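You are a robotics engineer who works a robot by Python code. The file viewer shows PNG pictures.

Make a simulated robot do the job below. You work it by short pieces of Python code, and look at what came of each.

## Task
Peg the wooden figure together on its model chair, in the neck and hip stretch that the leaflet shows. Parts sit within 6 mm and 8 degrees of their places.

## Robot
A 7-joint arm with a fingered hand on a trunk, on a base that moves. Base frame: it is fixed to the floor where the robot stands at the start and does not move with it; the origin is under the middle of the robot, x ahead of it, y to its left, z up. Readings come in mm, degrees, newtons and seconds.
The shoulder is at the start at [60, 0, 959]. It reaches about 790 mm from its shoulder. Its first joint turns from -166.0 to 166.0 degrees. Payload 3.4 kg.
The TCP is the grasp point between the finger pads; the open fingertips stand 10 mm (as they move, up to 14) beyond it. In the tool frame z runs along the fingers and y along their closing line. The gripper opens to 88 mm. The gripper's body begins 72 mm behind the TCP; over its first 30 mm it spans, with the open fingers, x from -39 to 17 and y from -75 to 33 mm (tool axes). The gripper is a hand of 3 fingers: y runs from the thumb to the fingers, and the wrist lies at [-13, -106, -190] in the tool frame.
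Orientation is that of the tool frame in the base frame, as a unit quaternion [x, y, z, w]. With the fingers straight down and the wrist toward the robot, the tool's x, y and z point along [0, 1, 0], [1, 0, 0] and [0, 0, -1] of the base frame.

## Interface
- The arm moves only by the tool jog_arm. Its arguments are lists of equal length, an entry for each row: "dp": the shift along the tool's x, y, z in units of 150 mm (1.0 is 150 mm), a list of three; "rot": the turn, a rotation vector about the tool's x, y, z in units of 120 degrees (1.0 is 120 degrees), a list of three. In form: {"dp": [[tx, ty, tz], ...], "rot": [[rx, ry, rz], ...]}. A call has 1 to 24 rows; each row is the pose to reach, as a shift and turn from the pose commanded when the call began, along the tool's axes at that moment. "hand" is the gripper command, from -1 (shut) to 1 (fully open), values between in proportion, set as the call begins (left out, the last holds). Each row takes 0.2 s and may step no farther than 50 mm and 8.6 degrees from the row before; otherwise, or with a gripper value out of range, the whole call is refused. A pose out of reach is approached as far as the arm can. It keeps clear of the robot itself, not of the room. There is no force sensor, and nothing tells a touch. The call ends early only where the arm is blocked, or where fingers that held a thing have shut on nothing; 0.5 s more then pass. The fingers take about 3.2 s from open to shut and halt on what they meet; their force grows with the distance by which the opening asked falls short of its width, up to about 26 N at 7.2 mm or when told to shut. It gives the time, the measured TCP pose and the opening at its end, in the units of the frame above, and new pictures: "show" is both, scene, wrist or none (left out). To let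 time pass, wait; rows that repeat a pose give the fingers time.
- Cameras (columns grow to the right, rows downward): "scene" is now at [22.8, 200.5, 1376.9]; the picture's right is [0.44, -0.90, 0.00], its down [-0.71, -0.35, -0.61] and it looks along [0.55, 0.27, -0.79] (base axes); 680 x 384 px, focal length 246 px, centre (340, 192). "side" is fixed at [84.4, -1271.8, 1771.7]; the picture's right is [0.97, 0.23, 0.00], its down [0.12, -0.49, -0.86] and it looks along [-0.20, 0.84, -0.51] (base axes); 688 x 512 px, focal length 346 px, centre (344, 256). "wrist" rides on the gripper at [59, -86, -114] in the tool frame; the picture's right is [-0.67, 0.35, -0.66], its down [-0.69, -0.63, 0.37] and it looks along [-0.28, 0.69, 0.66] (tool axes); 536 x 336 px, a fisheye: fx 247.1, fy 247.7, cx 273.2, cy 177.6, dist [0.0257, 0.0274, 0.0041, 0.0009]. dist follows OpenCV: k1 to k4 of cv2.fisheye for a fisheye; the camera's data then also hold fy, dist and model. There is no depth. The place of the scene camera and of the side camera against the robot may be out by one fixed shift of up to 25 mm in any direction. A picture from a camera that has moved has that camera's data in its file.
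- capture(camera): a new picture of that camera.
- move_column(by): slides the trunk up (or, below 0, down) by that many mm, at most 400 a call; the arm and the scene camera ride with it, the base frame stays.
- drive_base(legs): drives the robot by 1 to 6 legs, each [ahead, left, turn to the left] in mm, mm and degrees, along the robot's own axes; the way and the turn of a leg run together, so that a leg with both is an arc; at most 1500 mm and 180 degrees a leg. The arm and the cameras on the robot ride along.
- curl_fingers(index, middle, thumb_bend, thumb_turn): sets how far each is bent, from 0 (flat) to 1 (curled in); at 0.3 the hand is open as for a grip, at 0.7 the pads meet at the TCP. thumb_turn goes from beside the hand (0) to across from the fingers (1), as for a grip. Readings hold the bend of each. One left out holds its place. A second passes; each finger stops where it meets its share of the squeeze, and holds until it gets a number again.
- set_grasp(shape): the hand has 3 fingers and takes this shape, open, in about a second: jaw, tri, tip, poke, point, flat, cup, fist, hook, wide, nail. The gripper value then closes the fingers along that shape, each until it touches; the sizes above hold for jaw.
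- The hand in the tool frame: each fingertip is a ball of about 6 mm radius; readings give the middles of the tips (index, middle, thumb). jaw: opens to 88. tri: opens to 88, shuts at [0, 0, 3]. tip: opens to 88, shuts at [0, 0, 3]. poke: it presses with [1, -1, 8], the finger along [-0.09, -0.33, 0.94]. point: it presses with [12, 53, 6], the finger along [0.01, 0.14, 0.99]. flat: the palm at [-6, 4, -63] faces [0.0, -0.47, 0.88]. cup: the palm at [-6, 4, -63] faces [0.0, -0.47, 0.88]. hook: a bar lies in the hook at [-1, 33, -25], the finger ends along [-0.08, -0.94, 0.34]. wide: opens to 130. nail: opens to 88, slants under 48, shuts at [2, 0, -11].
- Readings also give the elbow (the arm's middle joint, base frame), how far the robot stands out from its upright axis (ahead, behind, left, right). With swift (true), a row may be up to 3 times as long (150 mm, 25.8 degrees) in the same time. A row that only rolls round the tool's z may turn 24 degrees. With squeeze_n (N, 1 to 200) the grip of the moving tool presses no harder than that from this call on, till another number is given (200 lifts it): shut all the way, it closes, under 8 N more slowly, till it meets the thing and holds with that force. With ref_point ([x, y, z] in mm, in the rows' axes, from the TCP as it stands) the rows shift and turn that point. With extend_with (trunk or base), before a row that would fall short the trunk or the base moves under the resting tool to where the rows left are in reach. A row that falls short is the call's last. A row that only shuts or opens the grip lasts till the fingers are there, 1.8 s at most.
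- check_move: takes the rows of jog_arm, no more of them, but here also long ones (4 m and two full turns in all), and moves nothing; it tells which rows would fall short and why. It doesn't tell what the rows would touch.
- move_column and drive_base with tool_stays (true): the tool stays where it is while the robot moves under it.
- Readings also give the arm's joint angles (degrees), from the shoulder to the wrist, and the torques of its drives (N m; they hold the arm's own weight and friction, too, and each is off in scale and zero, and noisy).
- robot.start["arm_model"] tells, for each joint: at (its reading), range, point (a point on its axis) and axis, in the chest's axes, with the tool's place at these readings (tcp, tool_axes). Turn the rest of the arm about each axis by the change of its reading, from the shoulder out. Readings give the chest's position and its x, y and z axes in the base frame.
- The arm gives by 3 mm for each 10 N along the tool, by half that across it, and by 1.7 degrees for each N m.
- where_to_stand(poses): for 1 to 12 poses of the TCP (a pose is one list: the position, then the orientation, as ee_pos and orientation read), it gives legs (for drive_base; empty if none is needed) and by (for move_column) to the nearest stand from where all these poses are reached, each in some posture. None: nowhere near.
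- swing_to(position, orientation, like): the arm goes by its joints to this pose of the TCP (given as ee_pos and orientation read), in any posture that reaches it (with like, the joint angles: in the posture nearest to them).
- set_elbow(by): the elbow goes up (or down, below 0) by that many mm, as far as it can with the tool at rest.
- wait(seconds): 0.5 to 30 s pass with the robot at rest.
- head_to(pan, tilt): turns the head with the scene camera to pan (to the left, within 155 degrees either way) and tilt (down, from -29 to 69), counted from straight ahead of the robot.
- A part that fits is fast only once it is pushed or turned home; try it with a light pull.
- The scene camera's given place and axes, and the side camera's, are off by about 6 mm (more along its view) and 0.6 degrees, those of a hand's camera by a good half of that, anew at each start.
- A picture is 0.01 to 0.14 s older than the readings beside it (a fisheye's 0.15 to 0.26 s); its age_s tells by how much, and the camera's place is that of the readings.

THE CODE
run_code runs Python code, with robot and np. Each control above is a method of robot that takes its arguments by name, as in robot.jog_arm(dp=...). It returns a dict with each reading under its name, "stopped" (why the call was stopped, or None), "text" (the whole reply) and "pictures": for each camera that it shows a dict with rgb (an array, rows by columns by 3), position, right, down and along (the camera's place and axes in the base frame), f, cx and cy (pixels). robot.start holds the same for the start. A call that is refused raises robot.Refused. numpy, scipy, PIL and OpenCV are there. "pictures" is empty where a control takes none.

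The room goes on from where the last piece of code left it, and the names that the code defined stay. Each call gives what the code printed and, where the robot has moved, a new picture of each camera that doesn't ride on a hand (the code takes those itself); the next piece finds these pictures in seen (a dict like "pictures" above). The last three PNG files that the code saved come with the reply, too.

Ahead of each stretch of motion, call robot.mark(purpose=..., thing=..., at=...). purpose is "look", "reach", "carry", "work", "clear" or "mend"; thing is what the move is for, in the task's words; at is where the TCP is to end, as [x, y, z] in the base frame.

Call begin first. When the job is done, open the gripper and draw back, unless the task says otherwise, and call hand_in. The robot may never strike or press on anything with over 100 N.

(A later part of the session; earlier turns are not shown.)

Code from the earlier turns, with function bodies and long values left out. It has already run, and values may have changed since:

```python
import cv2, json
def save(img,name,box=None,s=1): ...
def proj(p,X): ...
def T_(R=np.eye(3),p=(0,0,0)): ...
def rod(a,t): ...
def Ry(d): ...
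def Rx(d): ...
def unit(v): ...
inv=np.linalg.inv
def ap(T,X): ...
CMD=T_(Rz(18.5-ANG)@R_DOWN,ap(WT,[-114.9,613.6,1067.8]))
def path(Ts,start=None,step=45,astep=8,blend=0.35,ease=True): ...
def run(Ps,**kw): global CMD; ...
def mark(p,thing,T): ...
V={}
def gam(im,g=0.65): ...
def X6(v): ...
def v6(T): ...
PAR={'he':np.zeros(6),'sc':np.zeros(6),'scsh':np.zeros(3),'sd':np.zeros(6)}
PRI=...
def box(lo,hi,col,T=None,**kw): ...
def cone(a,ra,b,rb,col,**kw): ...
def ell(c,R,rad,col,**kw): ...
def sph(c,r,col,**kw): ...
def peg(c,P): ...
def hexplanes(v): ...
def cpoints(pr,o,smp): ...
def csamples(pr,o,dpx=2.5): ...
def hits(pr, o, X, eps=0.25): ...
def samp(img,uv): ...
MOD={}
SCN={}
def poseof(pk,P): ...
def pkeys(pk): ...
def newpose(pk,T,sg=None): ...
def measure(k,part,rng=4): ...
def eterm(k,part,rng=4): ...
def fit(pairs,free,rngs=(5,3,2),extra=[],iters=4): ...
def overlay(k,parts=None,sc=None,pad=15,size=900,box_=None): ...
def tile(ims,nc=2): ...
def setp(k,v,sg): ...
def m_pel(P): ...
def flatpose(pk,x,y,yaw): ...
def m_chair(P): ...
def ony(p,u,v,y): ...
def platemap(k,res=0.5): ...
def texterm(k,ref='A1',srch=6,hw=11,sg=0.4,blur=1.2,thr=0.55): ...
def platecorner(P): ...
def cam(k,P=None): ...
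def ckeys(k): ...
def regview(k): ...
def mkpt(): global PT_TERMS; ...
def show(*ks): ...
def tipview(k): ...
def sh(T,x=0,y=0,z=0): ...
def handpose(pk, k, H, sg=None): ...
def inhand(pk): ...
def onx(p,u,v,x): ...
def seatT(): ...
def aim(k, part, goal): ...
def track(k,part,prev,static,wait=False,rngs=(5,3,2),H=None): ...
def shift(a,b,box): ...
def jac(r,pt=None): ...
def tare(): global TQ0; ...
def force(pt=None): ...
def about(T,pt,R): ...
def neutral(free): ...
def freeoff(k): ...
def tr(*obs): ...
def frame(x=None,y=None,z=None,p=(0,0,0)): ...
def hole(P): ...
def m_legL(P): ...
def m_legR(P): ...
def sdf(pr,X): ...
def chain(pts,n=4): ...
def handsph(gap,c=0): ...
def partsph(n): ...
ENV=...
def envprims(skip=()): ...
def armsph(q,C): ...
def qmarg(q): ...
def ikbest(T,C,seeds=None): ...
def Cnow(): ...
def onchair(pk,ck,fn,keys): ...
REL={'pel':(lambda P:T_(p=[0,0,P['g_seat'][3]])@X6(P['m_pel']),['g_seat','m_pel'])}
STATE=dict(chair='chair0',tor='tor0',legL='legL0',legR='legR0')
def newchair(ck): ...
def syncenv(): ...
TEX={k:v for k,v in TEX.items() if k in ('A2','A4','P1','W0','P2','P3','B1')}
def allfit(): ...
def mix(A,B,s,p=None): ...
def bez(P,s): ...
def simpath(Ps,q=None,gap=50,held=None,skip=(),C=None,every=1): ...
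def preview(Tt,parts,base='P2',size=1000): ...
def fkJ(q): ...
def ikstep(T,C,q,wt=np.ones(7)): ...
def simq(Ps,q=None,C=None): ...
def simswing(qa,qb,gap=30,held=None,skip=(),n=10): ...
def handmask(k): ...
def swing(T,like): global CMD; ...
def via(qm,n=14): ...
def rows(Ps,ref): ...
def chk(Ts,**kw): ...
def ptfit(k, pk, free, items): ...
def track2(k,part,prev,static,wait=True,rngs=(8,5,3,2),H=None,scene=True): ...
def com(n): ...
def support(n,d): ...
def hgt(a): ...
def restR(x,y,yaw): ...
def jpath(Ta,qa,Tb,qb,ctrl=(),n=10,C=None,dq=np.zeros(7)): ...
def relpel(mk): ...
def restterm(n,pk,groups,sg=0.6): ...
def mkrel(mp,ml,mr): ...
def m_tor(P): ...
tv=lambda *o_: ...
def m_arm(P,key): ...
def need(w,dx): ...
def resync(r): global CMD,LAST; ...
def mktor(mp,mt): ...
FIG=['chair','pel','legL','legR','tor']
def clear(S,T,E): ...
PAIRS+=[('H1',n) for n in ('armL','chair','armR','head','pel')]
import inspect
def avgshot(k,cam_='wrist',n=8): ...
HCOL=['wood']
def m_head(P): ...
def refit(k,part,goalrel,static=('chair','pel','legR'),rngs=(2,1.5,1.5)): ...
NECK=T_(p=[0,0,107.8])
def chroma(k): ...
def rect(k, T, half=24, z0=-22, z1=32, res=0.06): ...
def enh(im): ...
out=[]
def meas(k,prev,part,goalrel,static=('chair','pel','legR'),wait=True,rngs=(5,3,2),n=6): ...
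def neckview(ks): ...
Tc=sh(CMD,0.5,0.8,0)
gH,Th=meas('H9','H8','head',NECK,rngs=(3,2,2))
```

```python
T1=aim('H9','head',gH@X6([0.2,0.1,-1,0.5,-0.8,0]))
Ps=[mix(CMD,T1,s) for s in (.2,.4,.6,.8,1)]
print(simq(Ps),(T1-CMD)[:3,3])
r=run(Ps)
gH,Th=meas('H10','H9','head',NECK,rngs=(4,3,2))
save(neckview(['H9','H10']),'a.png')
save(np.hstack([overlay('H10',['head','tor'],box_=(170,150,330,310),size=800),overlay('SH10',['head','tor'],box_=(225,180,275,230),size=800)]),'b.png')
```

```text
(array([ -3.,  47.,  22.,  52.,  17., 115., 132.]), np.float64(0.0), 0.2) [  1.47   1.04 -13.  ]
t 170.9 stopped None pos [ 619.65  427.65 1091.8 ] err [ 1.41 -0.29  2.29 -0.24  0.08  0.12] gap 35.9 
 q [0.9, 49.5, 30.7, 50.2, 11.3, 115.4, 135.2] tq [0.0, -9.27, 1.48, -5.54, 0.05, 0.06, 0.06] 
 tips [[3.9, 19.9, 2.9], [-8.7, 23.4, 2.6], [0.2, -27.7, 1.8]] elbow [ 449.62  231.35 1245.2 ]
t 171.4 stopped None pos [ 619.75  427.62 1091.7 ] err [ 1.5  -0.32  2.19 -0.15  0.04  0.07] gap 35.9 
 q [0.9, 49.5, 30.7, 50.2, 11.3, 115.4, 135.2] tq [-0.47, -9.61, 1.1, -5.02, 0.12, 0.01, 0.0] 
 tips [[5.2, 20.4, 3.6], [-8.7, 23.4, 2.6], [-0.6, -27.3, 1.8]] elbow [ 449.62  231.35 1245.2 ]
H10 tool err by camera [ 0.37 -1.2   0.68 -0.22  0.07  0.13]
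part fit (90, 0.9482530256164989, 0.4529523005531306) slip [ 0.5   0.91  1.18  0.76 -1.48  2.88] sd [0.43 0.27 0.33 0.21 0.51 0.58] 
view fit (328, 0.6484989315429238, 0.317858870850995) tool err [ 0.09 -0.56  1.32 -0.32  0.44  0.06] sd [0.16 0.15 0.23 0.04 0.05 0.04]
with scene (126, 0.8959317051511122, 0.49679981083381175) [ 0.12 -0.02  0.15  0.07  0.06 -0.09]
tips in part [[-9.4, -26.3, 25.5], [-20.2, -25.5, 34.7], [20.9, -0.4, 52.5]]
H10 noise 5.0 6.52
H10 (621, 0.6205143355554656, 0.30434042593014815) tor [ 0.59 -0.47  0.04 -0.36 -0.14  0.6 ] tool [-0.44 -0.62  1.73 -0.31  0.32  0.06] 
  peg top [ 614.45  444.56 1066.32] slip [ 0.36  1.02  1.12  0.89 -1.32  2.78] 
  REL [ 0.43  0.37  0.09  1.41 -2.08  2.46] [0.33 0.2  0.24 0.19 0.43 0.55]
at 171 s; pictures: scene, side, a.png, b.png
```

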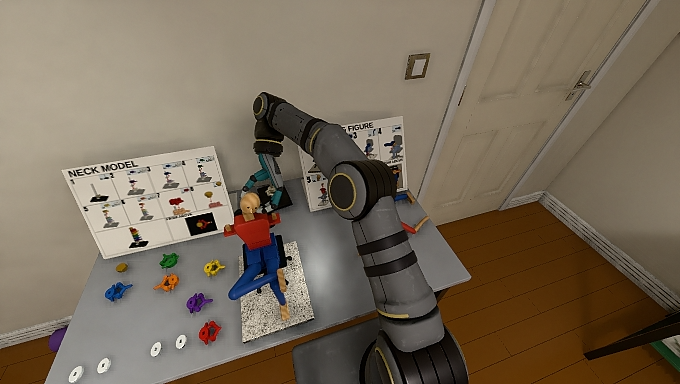

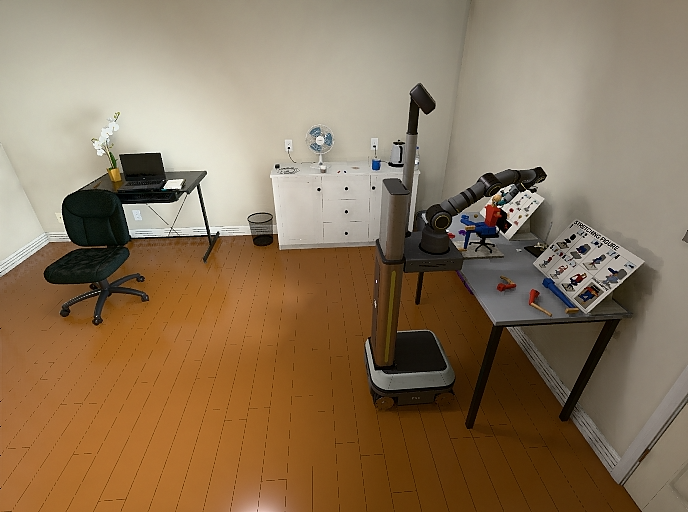

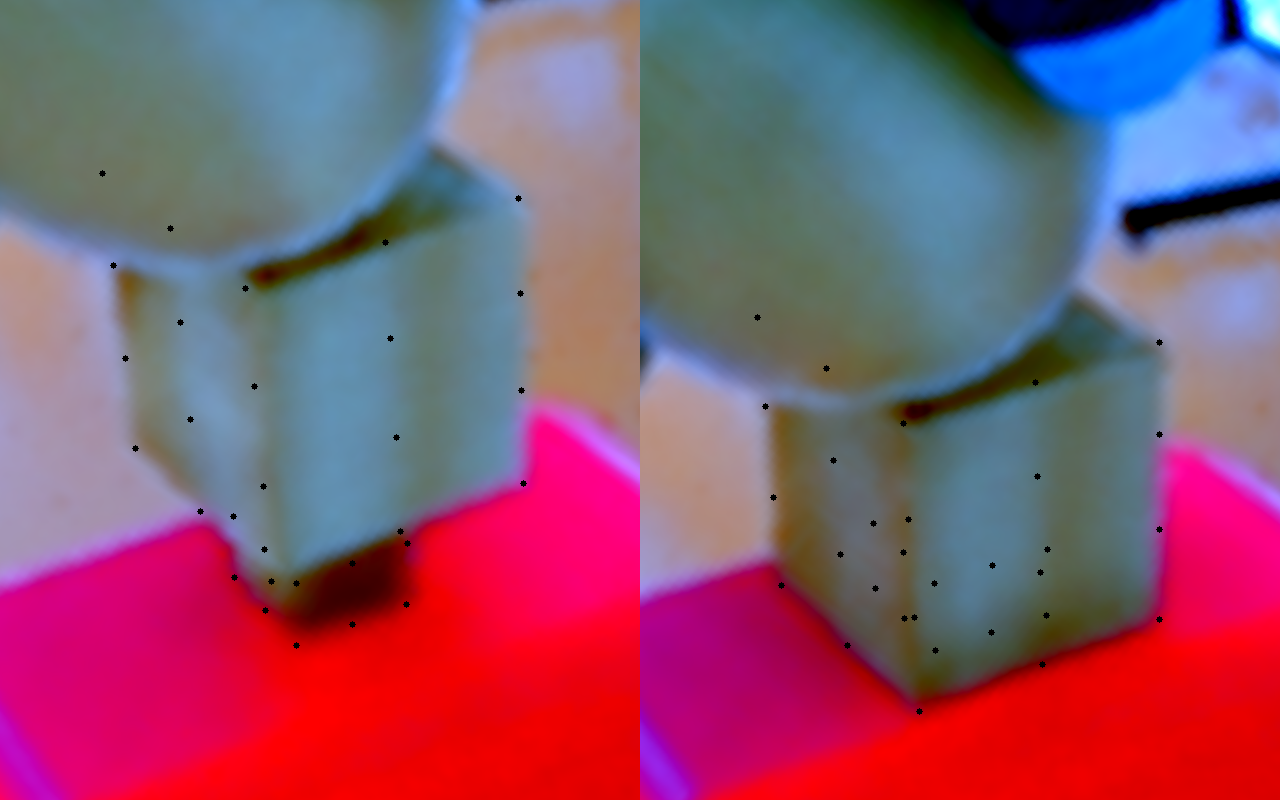

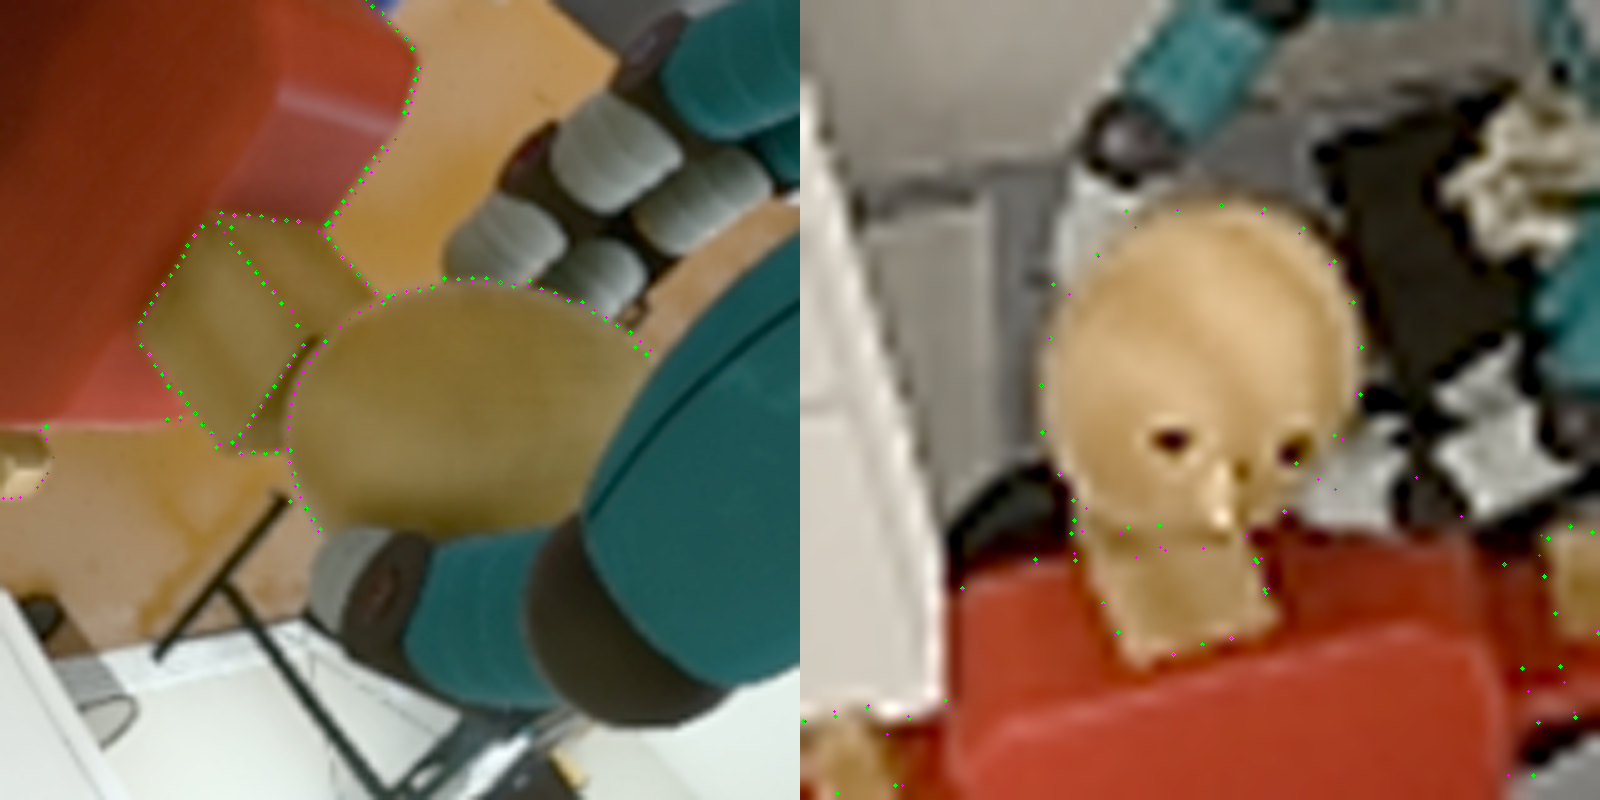

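```python
HCOL[0]='wood'
print(FIG)
print(PAR['g_sh'],PAR['g_armR'],PAR['g_armL'],sep='\n')
print(np.round(ENV['armR'],2)); print(np.round(ENV['armL'],2))
print([p for p in PAIRS if p[1] in('armR','armL')])
save(overlay('H1',['armR','armL'],size=1200),'a.png')
```

```text
['chair', 'pel', 'legL', 'legR', 'tor']
[13.63 12.79 25.46]
[  -4.63   22.39   12.77   10.29  -30.81   34.05  -45.98    8.63    7.98  -93.58   20.86  -51.07    5.49 -119.11   13.5   -56.55    6.76]
[  0.46  -6.4   30.86  10.49  -1.54 -21.68  87.77   8.8    8.39  -1.32  30.29 111.58   6.51  -1.54  58.15 104.61   7.22]
[[ -0.39  -0.72   0.57 650.4 ]
 [  0.89  -0.15   0.42 -10.97]
 [ -0.22   0.67   0.71 792.59]
 [  0.     0.     0.     1.  ]]
[[ -0.1   -0.49   0.87 519.21]
 [ -0.04   0.87   0.49  52.16]
 [ -0.99   0.01  -0.11 797.59]
 [  0.     0.     0.     1.  ]]
[('A2b', 'armR'), ('P1', 'armR'), ('P2', 'armR'), ('R1', 'armR'), ('R3', 'armR'), ('L13', 'armR'), ('L4', 'armR'), ('A1', 'armR'), ('S0', 'armR'), ('S2', 'armR'), ('D0', 'armR'), ('SL4', 'armR'), ('A2', 'armL'), ('A2b', 'armL'), ('A4', 'armL'), ('P1', 'armL'), ('L1', 'armL'), ('L3', 'armL'), ('R1', 'armL'), ('R3', 'armL'), ('L13', 'armL'), ('L4', 'armL'), ('S0', 'armL'), ('S2', 'armL'), ('D0', 'armL'), ('SL4', 'armL'), ('H1', 'armL'), ('H1', 'armR')]
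at 171 s; pictures: a.png
```

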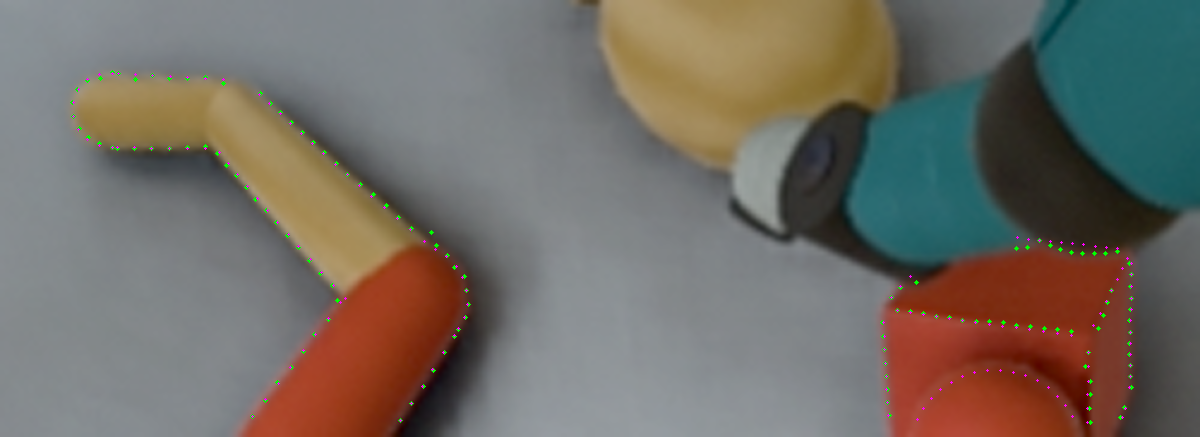

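```python
ftor=REL['tor'][0]
# update torso play from the latest views
Tt=poseof('tor_H10',PAR); base=poseof(STATE['chair'],PAR)@ftor(PAR)@inv(X6(PAR['m_tor4'])); print(PAR['m_tor4'],v6(inv(base)@Tt))
PAR['m_head']=np.zeros(6); PRI['m_head']=(np.zeros(6),np.array([.3,.3,.3,1.5,1.5,3]))
REL['head']=(lambda P:REL['tor'][0](P)@NECK@X6(P['m_head']),REL['tor'][1]+['m_head'])
onchair('head@chair4','chair4',*REL['head']); STATE['head']='head@chair4'; FIG.append('head'); syncenv()
SHR=T_(p=[0,55,82]); SHL=T_(p=[0,-55,82])
goalAR=ENV['tor']@SHR; goalAL=ENV['tor']@SHL
C=Cnow(); E=envprims(('armR',)); S=handsph(42)
for sg in (1,-1):
    for tl in (0,15,30,45,60,75):
        R=Rx(-tl)@frame(y=[sg,0,0],z=[0,0,-1])[:3,:3]; Gp=T_(R,[0,1,14])@T_(p=[1.5,0,-3])
        A=ENV['armR']@Gp; B=goalAR@Gp
        print(sg,tl,'pick',ikbest(A,C),clear(S,A,E)[:2],'put',ikbest(B,C),clear(S,B,E),'cam',ap(Gp,[59,-86,-114]).round())
```

```text
[ 1.13  0.31  0.18 -0.13  0.38 -0.24] [ 1.72 -0.17  0.22 -0.49  0.24  0.37]
1 0 pick (None, np.float64(643.728328235282)) (5.2, 'room') put (array([-102.,   32.,  -73.,  104.,   13.,   36.,   31.]), 408) (2.0, 'tor', [-9.0, 27.0, 3.0]) cam [-86.  62. 131.]
1 15 pick (None, np.float64(606.0674670899983)) (6.7, 'room') put (array([-85.,  27., -45.,  94., -20.,  49.,  51.]), 441) (2.7, 'tor', [-9.0, 27.0, 3.0]) cam [-86.  90. 111.]
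1 30 pick (array([  34.,   84.,   22.,   30.,  -14.,   94., -131.]), 569) (8.5, 'room') put (array([-87.,  39., -49.,  84., -19.,  60.,  45.]), 472) (4.2, 'tor', [-9.0, 27.0, 3.0]) cam [-86. 112.  85.]
1 45 pick (array([  47.,   73.,   32.,   56.,  -16.,   76., -138.]), 537) (10.1, 'room') put (array([-86.,  50., -50.,  74., -21.,  71.,  39.]), 499) (4.1, 'tor', [0.0, -27.0, 3.0]) cam [-86. 127.  54.]
1 60 pick (array([  61.,   71.,   42.,   68.,  -18.,   66., -148.]), 511) (8.2, 'room') put (array([-85.,  61., -52.,  64., -22.,  80.,  32.]), 521) (3.9, 'tor', [0.0, -27.0, 3.0]) cam [-86. 133.  20.]
1 75 pick (array([ 26.,  64., -23.,  75.,  59.,  74., 160.]), 496) (6.5, 'room') put (array([-83.,  70., -52.,  56., -28.,  88.,  25.]), 538) (3.7, 'tor', [0.0, -27.0, 3.0]) cam [-86. 130. -14.]
-1 0 pick (array([ -4.,  75., -15.,  66., -52.,  69.,  86.]), 516) (8.2, 'room') put (None, np.float64(586.4199890173369)) (2.0, 'tor', [6.0, 27.0, 3.0]) cam [ 86. -60. 131.]
-1 15 pick (array([  9.,  62.,   2.,  84., -74.,  62., 107.]), 470) (8.5, 'room') put (None, np.float64(610.0684756932924)) (2.7, 'tor', [6.0, 27.0, 3.0]) cam [ 86. -27. 143.]
-1 30 pick (array([-28.,  69., -47.,  99., -25.,  20.,  94.]), 425) (8.9, 'room') put (None, np.float64(632.1789000039463)) (3.7, 'tor', [0.0, -27.0, 3.0]) cam [ 86.   7. 146.]
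-1 45 pick (array([-31.,  69., -51., 110.,  43.,  -2.,  37.]), 385) (9.3, 'room') put (None, np.float64(651.4725233780721)) (3.9, 'tor', [0.0, -27.0, 3.0]) cam [ 86.  41. 140.]
-1 60 pick (array([ -7.,  53., -28., 118.,  29., -29.,  37.]), 356) (9.7, 'room') put (None, np.float64(666.929250232617)) (4.2, 'tor', [0.0, -27.0, 3.0]) cam [ 86.  72. 125.]
-1 75 pick (array([ 14.,  52., -13., 121.,  10., -48.,  47.]), 342) (10.0, 'room') put (None, np.float64(677.7875411095339)) (4.5, 'tor', [0.0, -27.0, 3.0]) cam [ 86.  98. 103.]
at 171 s; pictures: none, as the robot has not moved
```

```python
def gpR(tl,tx=0,c=(0,2,14)):
    R=Rx(-tl)@frame(y=[1,0,0],z=[0,0,-1])[:3,:3]@Rx(tx); return T_(R,c)@T_(p=[1.5,1,-3])
ims=[]
for tl in (35,45,60):
    Gp=gpR(tl); g=goalAR@T_(p=[0,0,19])
    im=preview(g@Gp,{'armR':g,**{n:ENV[n] for n in FIG}},'T3',size=900)
    im2=preview(ENV['armR']@Gp@T_(p=[0,0,-45]),{'armR':ENV['armR'],'armL':ENV['armL']},'T3',size=900)
    ims.append(np.hstack([im,im2]))
save(np.vstack(ims),'a.png')
```

```text
at 171 s; pictures: a.png
```

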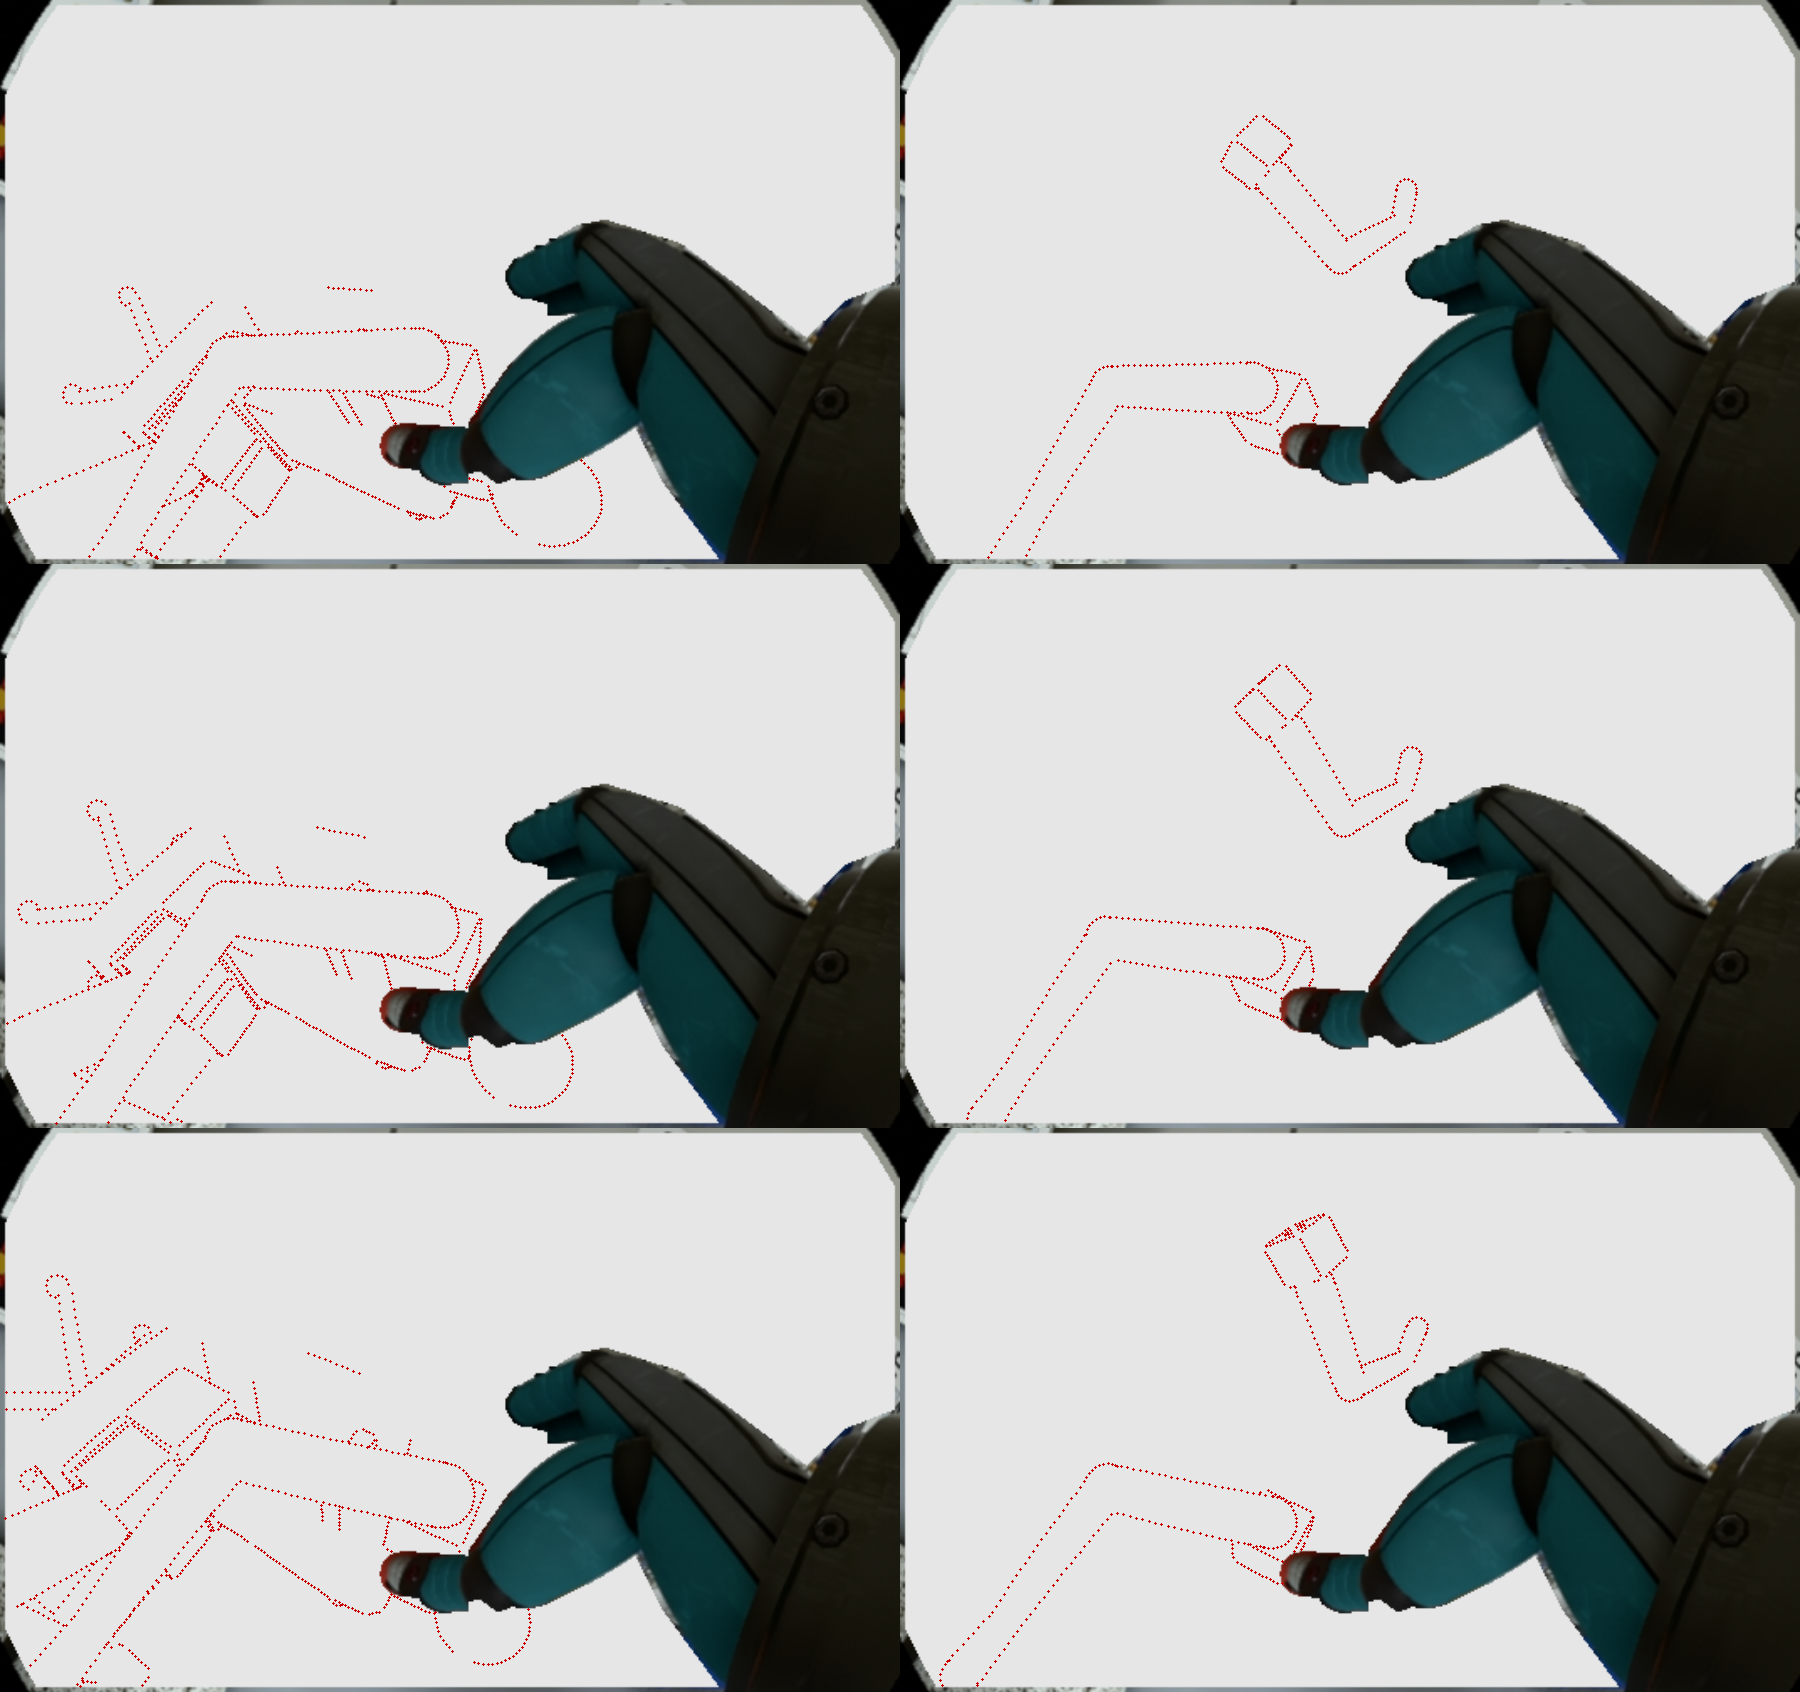

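```python
import os,glob
print(sorted(glob.glob('*.png'))); print(list(V.keys()))
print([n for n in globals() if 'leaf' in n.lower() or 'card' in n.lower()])
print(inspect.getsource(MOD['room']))
```

```text
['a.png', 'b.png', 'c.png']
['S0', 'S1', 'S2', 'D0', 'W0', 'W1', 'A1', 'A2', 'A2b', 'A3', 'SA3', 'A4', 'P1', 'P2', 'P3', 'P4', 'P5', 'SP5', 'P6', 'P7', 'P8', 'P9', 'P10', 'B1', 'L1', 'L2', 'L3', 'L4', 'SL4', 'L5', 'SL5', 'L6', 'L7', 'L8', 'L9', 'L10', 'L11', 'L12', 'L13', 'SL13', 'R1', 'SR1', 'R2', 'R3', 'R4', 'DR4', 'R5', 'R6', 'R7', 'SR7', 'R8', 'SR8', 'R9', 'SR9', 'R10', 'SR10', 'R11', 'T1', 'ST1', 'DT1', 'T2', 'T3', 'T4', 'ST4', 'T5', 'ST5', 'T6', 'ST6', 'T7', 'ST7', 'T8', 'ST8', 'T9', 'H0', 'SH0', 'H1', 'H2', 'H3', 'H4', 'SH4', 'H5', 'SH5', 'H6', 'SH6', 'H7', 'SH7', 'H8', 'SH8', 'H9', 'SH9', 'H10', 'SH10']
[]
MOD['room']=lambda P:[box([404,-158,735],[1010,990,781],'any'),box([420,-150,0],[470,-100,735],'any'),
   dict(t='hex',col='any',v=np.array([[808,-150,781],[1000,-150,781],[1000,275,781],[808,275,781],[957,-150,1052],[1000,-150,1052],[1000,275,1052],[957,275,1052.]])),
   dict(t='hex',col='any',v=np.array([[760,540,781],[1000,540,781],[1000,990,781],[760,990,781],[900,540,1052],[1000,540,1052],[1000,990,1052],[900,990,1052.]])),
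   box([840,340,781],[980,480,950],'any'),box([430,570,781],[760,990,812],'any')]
at 171 s; pictures: none, as the robot has not moved
```

```python
o0=np.array([815,275,783.]); eu=np.array([0,-1,0.]); ev=unit([149,0,271])
us=np.arange(-20,440,.3); vs=np.arange(320,-10,-.3)
best=[]
for k in V:
    if 'rgb' not in V[k] or 'v_'+k not in PAR: continue
    p=cam(k); X=np.array([o0+eu*a+ev*b for a,b in [(105,10),(210,10),(210,130),(105,130)]])
    if ((X-p['position'])@p['along']).min()<0: continue
    uv=proj(p,X); Hh,Ww=V[k]['rgb'].shape[:2]
    if uv.min()<0 or uv[:,0].max()>=Ww or uv[:,1].max()>=Hh: continue
    hm=handmask(k); 
    if hm[uv[:,1].astype(int),uv[:,0].astype(int)].any(): continue
    best.append((round(cv2.contourArea(uv.astype(np.float32))),k))
best.sort(reverse=True); print(best[:10])
X=o0+us[None,:,None]*eu+vs[:,None,None]*ev
for (a,k),nm in zip(best[:2],'ab'):
    uv=proj(cam(k),X.reshape(-1,3)).reshape(len(vs),len(us),2)
    im=cv2.remap(gam(V[k]['rgb']),uv[...,0].astype(np.float32)-.5,uv[...,1].astype(np.float32)-.5,cv2.INTER_CUBIC); save(im,nm+'.png')
```

```text
[(3846, 'A2'), (2534, 'L11'), (2524, 'L10'), (2523, 'L8'), (2516, 'L9'), (2487, 'L7'), (2481, 'L12'), (2383, 'L6'), (2339, 'L5'), (2124, 'R2')]
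at 171 s; pictures: a.png, b.png
```

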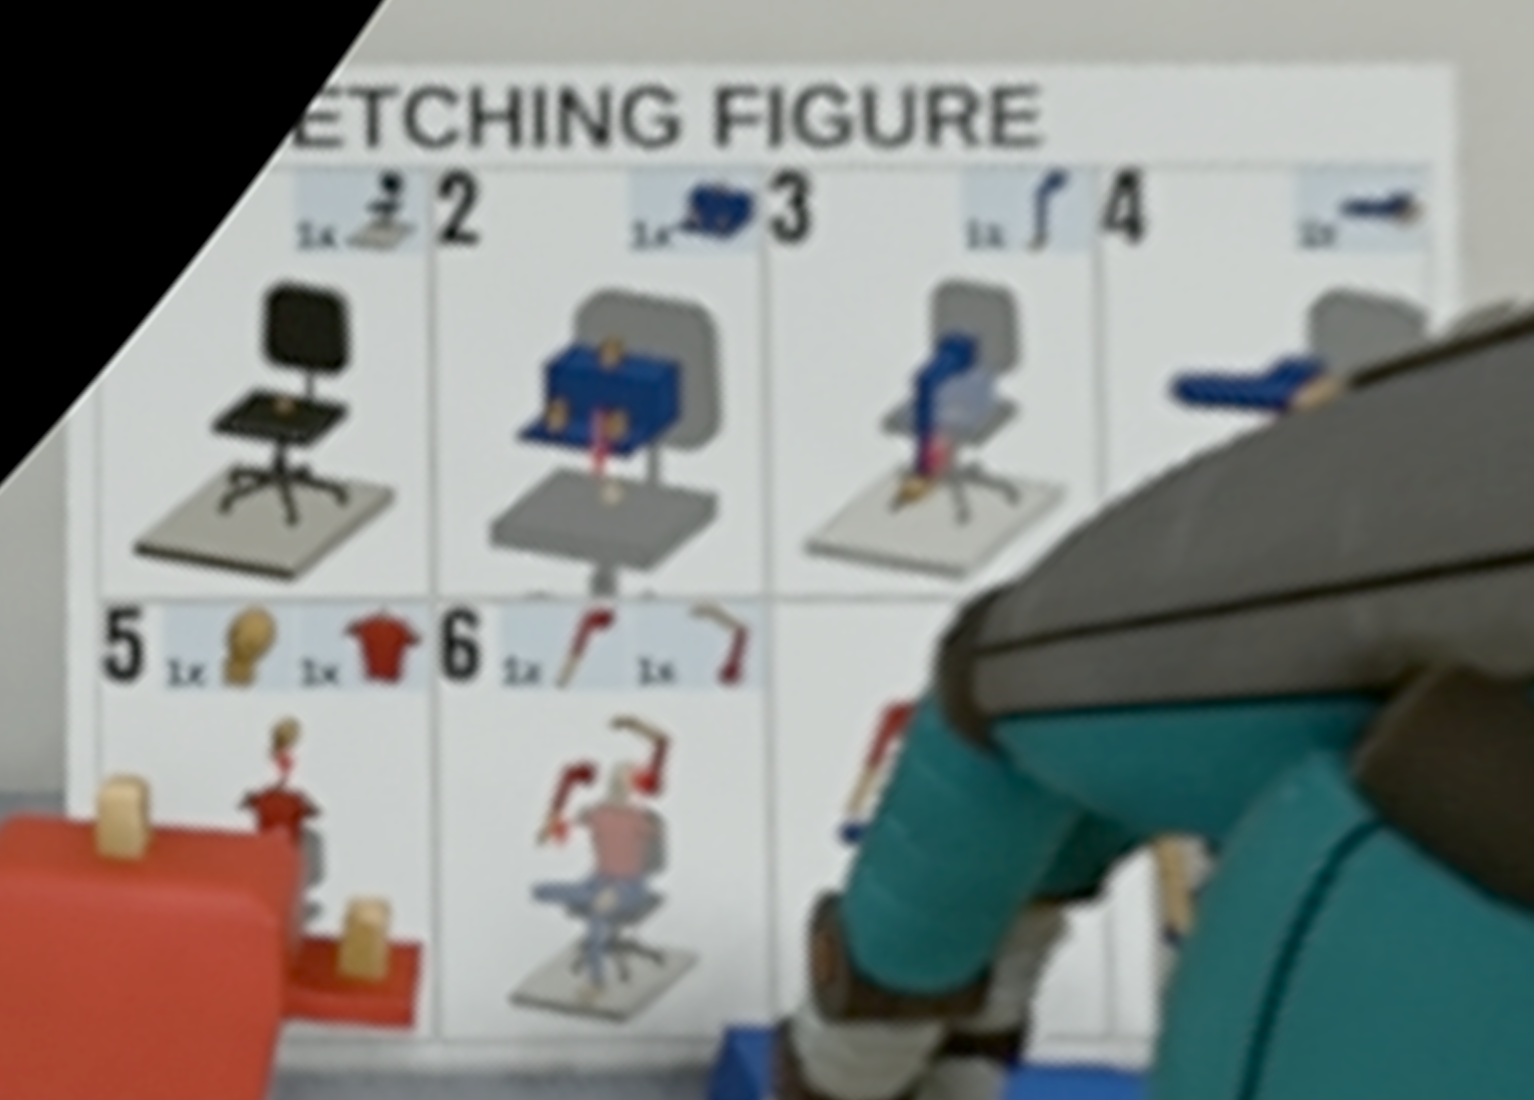

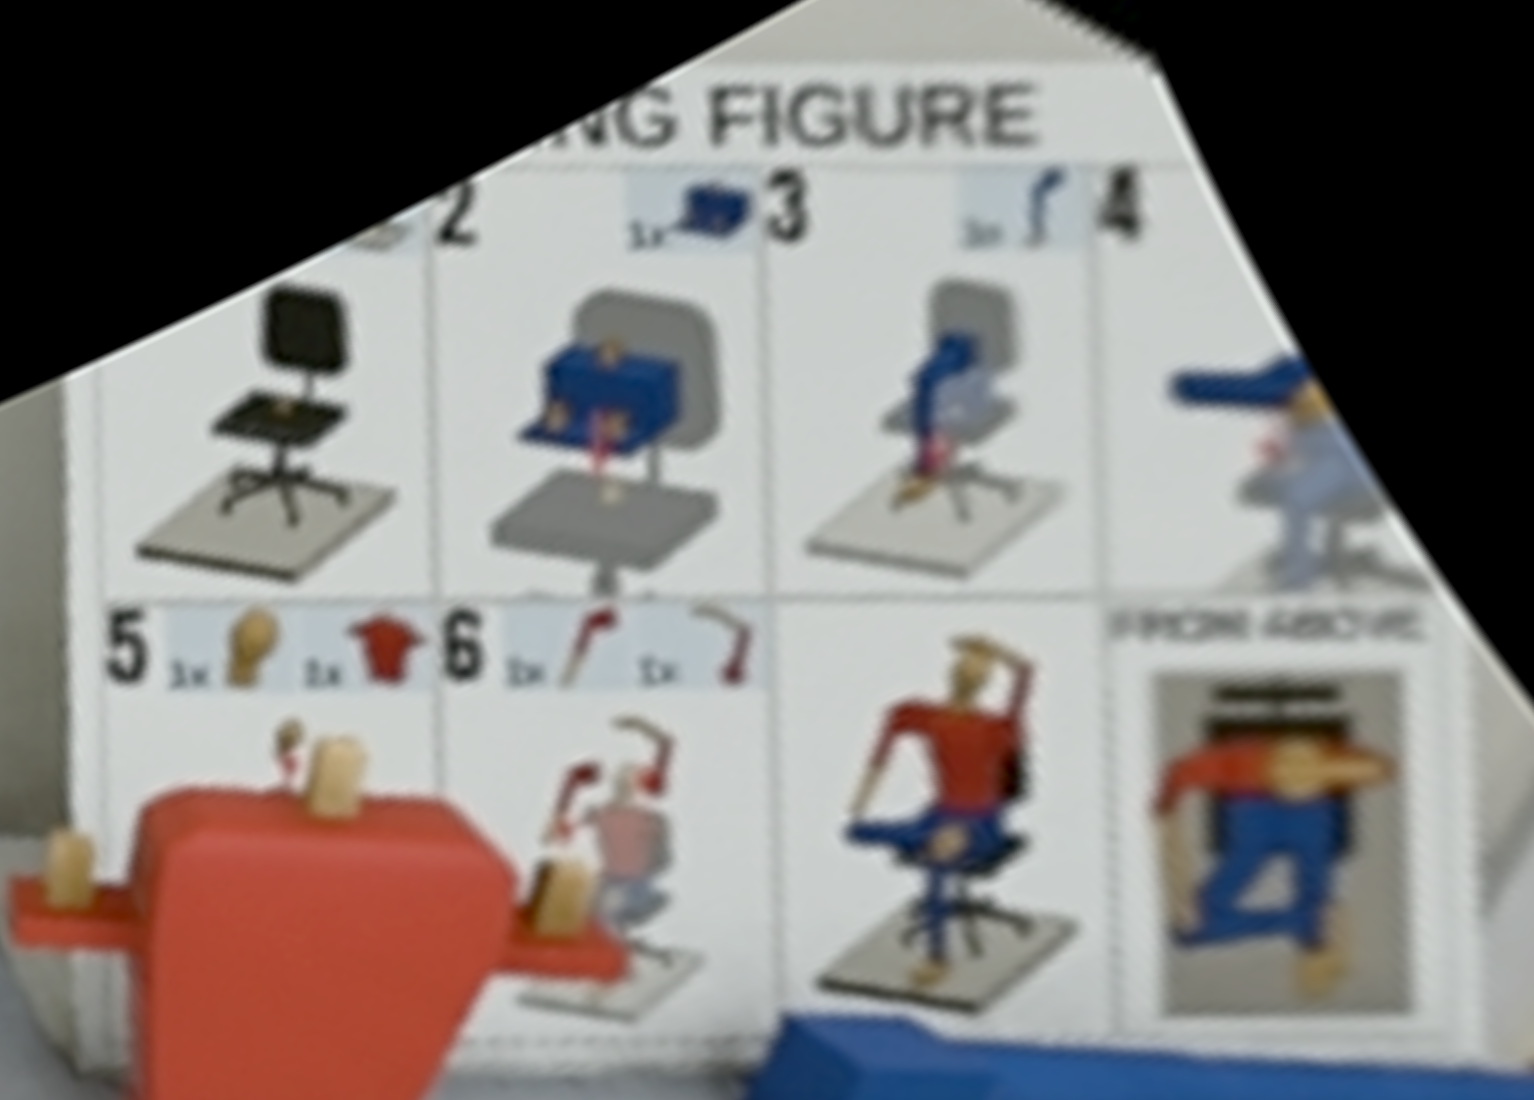

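```python
g=PAR['g_armL']; ax=unit(g[4:7]-g[:3])
def gpL(sg,tl,s=.3,ty=0,dz=-3.5):
    g=PAR['g_armL']; ax=unit(g[4:7]-g[:3])
    R=rod(ax,np.radians(tl))@frame(x=sg*ax,y=np.cross([1,0,0],sg*ax))[:3,:3]@Ry(ty)
    return T_(R,g[:3]+s*(g[4:7]-g[:3]))@T_(p=[1.5,1,dz])
E=envprims(('armL',)); S=handsph(36); S2=handsph(28); S3=handsph(20)
for sg in (1,-1):
    for tl in (-25,-12,0,12,25):
        for s in (.15,.3):
            Gp=gpL(sg,tl,s); A=ENV['armL']@Gp; B=goalAL@Gp
            print(sg,tl,s,'pick',ikbest(A,C),clear(S,A,E)[:2],'put',ikbest(B,C),clear(S2,B,E),clear(S3,sh(B,0,0,20),E)[:2],'cam',ap(Gp,[59,-86,-114]).round())
print(clear(partsph('armL'),goalAL,envprims(('armL','tor'))),clear(partsph('armR'),goalAR,envprims(('armR','tor'))))
```

```text
1 -25 0.15 pick (array([-34.,  59., -27., 124., 101., -40., -10.]), 330) (-4.7, 'room') put (array([ -75.,   38.,  -27.,  101.,  -53.,   87., -128.]), 418) (-5.2, 'head', [0.0, -34.0, -36.0]) (-12.6, 'head') cam [-72.  99. 128.]
1 -25 0.3 pick (array([-56.,  74., -46., 122., -43.,  22., 147.]), 338) (-5.4, 'room') put (array([ -75.,   36.,  -27.,  101.,  -54.,   88., -128.]), 416) (-8.8, 'head', [0.0, -34.0, -36.0]) (-11.1, 'head') cam [-73.  96. 137.]
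1 -12 0.15 pick (array([-49.,  65., -48., 126., -34.,  11., 128.]), 321) (0.2, 'room') put (array([ -65.,   29.,  -12.,  114.,  -71.,   85., -117.]), 371) (3.5, 'head', [0.0, -31.0, -24.0]) (-3.4, 'head') cam [-99.  80. 123.]
1 -12 0.3 pick (array([-45.,  61., -44., 124., -49.,  16., 140.]), 329) (-0.5, 'room') put (array([ -65.,   27.,  -12.,  115.,  -71.,   85., -118.]), 368) (0.5, 'head', [0.0, -31.0, -24.0]) (-2.3, 'head') cam [-99.  78. 131.]
1 0 0.15 pick (array([-41.,  58., -49., 126.,  12.,   9.,  72.]), 324) (5.0, 'room') put (array([ -59.,   24.,   -5.,  125.,  -85.,   82., -108.]), 326) (10.0, 'head', [0.0, -30.0, -18.0]) (3.5, 'head') cam [-119.   59.  116.]
1 0 0.3 pick (array([-39.,  57., -47., 124.,   1.,  10.,  82.]), 332) (4.3, 'room') put (array([ -58.,   22.,   -4.,  126.,  -85.,   82., -110.]), 324) (7.3, 'head', [0.0, -30.0, -18.0]) (4.4, 'head') cam [-120.   56.  125.]
1 12 0.15 pick (array([-22.,  47., -39., 122.,   9.,  13.,  61.]), 337) (1.0, 'room') put (array([-63.,  20., -11., 135., -99.,  76., -99.]), 285) (15.1, 'head', [0.0, -25.0, -8.0]) (9.1, 'head') cam [-134.   33.  109.]
1 12 0.3 pick (array([-23.,  48., -40., 121.,  12.,  14.,  59.]), 345) (0.3, 'room') put (array([ -58.,   18.,   -6.,  136., -100.,   78., -101.]), 282) (12.6, 'head', [0.0, -25.0, -8.0]) (9.9, 'head') cam [-135.   31.  117.]
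1 25 0.15 pick (array([ 41.,  41.,  19., 116., -55.,  31.,  99.]), 361) (-4.4, 'room') put (array([ -53.,   18.,   -6.,  144., -120.,   78.,  -89.]), 246) (18.1, 'head', [0.0, -20.0, 3.0]) (12.6, 'head') cam [-144.    3.  100.]
1 25 0.3 pick (array([ 40.,  42.,  19., 115., -54.,  32.,  98.]), 368) (-5.1, 'room') put (array([ -58.,   16.,  -11.,  145., -119.,   76.,  -90.]), 243) (15.6, 'head', [0.0, -20.0, 3.0]) (13.3, 'head') cam [-145.    1.  109.]
-1 -25 0.15 pick (array([ 61.,  55.,  43., 107., -41.,  47., -99.]), 395) (-5.1, 'room') put (None, 222) (-7.6, 'head', [-9.0, 34.0, -33.0]) (-11.0, 'head') cam [-140.  -18.  -31.]
-1 -25 0.3 pick (array([  52.,   51.,   34.,  106.,  -29.,   44., -106.]), 402) (-5.7, 'room') put (None, 219) (-10.0, 'head', [-9.0, 34.0, -33.0]) (-7.6, 'head') cam [-140.  -20.  -22.]
-1 -12 0.15 pick (array([  60.,   57.,   37.,   98.,  -20.,   55., -119.]), 428) (0.3, 'room') put (None, 205) (2.4, 'head', [-9.0, 32.0, -28.0]) (-1.2, 'head') cam [-130.  -49.  -39.]
-1 -12 0.3 pick (array([  58.,   58.,   37.,   96.,  -20.,   56., -118.]), 434) (-0.4, 'room') put (None, 202) (0.5, 'head', [-9.0, 32.0, -28.0]) (1.3, 'head') cam [-131.  -51.  -30.]
-1 0 0.15 pick (array([  62.,   64.,   38.,   88.,  -14.,   67., -127.]), 460) (5.5, 'room') put (None, 209) (9.9, 'head', [-9.0, 27.0, -18.0]) (6.2, 'head') cam [-115.  -74.  -45.]
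-1 0 0.3 pick (array([  60.,   65.,   38.,   86.,  -13.,   67., -126.]), 466) (4.8, 'room') put (None, 206) (8.2, 'head', [-9.0, 27.0, -18.0]) (8.1, 'head') cam [-116.  -76.  -36.]
-1 12 0.15 pick (array([  60.,   71.,   34.,   76.,   -5.,   79., -134.]), 493) (1.1, 'room') put (None, 230) (12.1, 'tor', [6.0, 22.0, -13.0]) (10.2, 'head') cam [-95. -96. -50.]
-1 12 0.3 pick (array([  60.,   73.,   37.,   74.,   -7.,   80., -131.]), 499) (0.4, 'room') put (None, 227) (11.9, 'head', [-9.0, 20.0, 3.0]) (10.2, 'head') cam [-95. -98. -42.]
-1 25 0.15 pick (array([  60.,   83.,   37.,   61.,   -3.,   94., -135.]), 528) (-3.9, 'room') put (array([ 14.,  27.,  11., 139., -65., -94., -73.]), 267) (12.6, 'tor', [6.0, 21.0, -5.0]) (12.2, 'head') cam [ -68. -115.  -54.]
-1 25 0.3 pick (array([  58.,   84.,   36.,   58.,   -2.,   95., -134.]), 534) (-4.6, 'room') put (array([ 14.,  24.,  10., 140., -65., -94., -71.]), 265) (14.1, 'head', [-9.0, 20.0, 3.0]) (11.9, 'head') cam [ -69. -117.  -46.]
(3.7, 'head', [-1.0, 46.0, 108.0]) (9.4, 'legR', [-119.0, 14.0, -57.0])
at 171 s; pictures: none, as the robot has not moved
```

```python
GpL=gpL(1,2,.27,dz=-2.5); GA=ENV['armL']@GpL; PRE=GA@T_(p=[0,0,-50])
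R0=CMD@T_(p=[0,0,-55])
print(np.round(GA,2))
for qb in ([20,40,10,124,-60,25,120],[-20,45,-30,124,0,15,80]):
    WA=[R0]+jpath(R0,simq(path([R0]))[0],PRE,qb,[[600,250,1150],[560,90,1000]])
    Ps=path(WA); print(len(Ps))
    q=simpath(Ps,gap=52,every=3)
    qg=simpath(path([GA],start=PRE,step=20),q,gap=40,skip=('armL',))
chk(WA)
```

```text
[[  0.97   0.25  -0.08 566.29]
 [  0.25  -0.97   0.    64.94]
 [ -0.08  -0.02  -1.   794.74]
 [  0.     0.     0.     1.  ]]
15
0 [ 627.  408. 1102.] [  8.  48.  38.  51.   8. 115. 136.] 11.7 hand (7.4, 'head') arm (123.5, 'plat') 
3 [ 621.  325. 1120.] [ 17.  36.  40.  63.  -4. 113. 134.] 0.0 hand (63.8, 'head') arm (123.5, 'plat') 
6 [ 598.  236. 1088.] [ 25.  19.  37.  87. -18.  99. 127.] 0.0 hand (126.8, 'tor') arm (123.5, 'plat') 
9 [ 578.  146. 1012.] [ 29.  10.  34. 113. -36.  73. 123.] 0.0 hand (121.3, 'tor') arm (123.5, 'plat') 
12 [569.  82. 905.] [ 30.  21.  26. 127. -66.  51. 131.] 0.0 hand (89.2, 'armL') arm (123.5, 'plat') 
14 [570.  65. 845.] [ 30.  32.  21. 126. -82.  45. 134.] 0.0 hand (39.1, 'armL') arm (118.4, 'tor') 
0 [570.  65. 835.] [ 29.  34.  20. 126. -84.  45. 136.] 0.0 hand (43.9, 'room') arm (110.9, 'tor') 
1 [568.  65. 819.] [ 28.  37.  19. 125. -87.  45. 140.] 0.0 hand (27.9, 'room') arm (100.2, 'tor') 
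2 [567.  65. 803.] [ 27.  40.  18. 124. -90.  44. 143.] 0.0 hand (11.8, 'room') arm (91.9, 'tor') 
3 [566.  65. 795.] [ 27.  42.  17. 124. -92.  44. 145.] 0.0 hand (3.8, 'room') arm (88.9, 'tor') 
13
0 [ 627.  407. 1103.] [  8.  48.  37.  51.   8. 115. 135.] 12.3 hand (7.9, 'head') arm (123.5, 'plat') 
3 [ 611.  288. 1112.] [ 22.  34.  39.  68.  -5. 113. 120.] 0.0 hand (94.0, 'head') arm (123.5, 'plat') 
6 [ 585.  180. 1047.] [ 34.  21.  36.  94. -20.  91. 102.] 0.0 hand (132.3, 'tor') arm (123.5, 'plat') 
9 [571. 101. 946.] [ 37.  19.  31. 116. -41.  61. 103.] 0.0 hand (124.9, 'armL') arm (123.5, 'plat') 
12 [570.  65. 845.] [ 28.  32.  19. 126. -81.  44. 134.] 0.0 hand (39.1, 'armL') arm (118.4, 'tor') 
0 [570.  65. 835.] [ 28.  33.  19. 126. -83.  44. 136.] 0.0 hand (43.9, 'room') arm (110.9, 'tor') 
1 [568.  65. 819.] [ 27.  37.  17. 125. -86.  44. 140.] 0.0 hand (27.9, 'room') arm (100.2, 'tor') 
2 [567.  65. 803.] [ 26.  40.  16. 124. -89.  43. 143.] 0.0 hand (11.8, 'room') arm (91.9, 'tor') 
3 [566.  65. 795.] [ 25.  41.  16. 124. -91.  43. 145.] 0.0 hand (3.8, 'room') arm (88.9, 'tor') 
13 rows: would fall short: row 1, 2, 3 (row 1: joint 6 at its end (1 is at the shoulder); short by 22.0 mm and 0.0 degrees; another posture of the arm reaches the last pose; with extend_with the robot looks for a place from which the rows are in reach)
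at 171 s; pictures: scene, side
```

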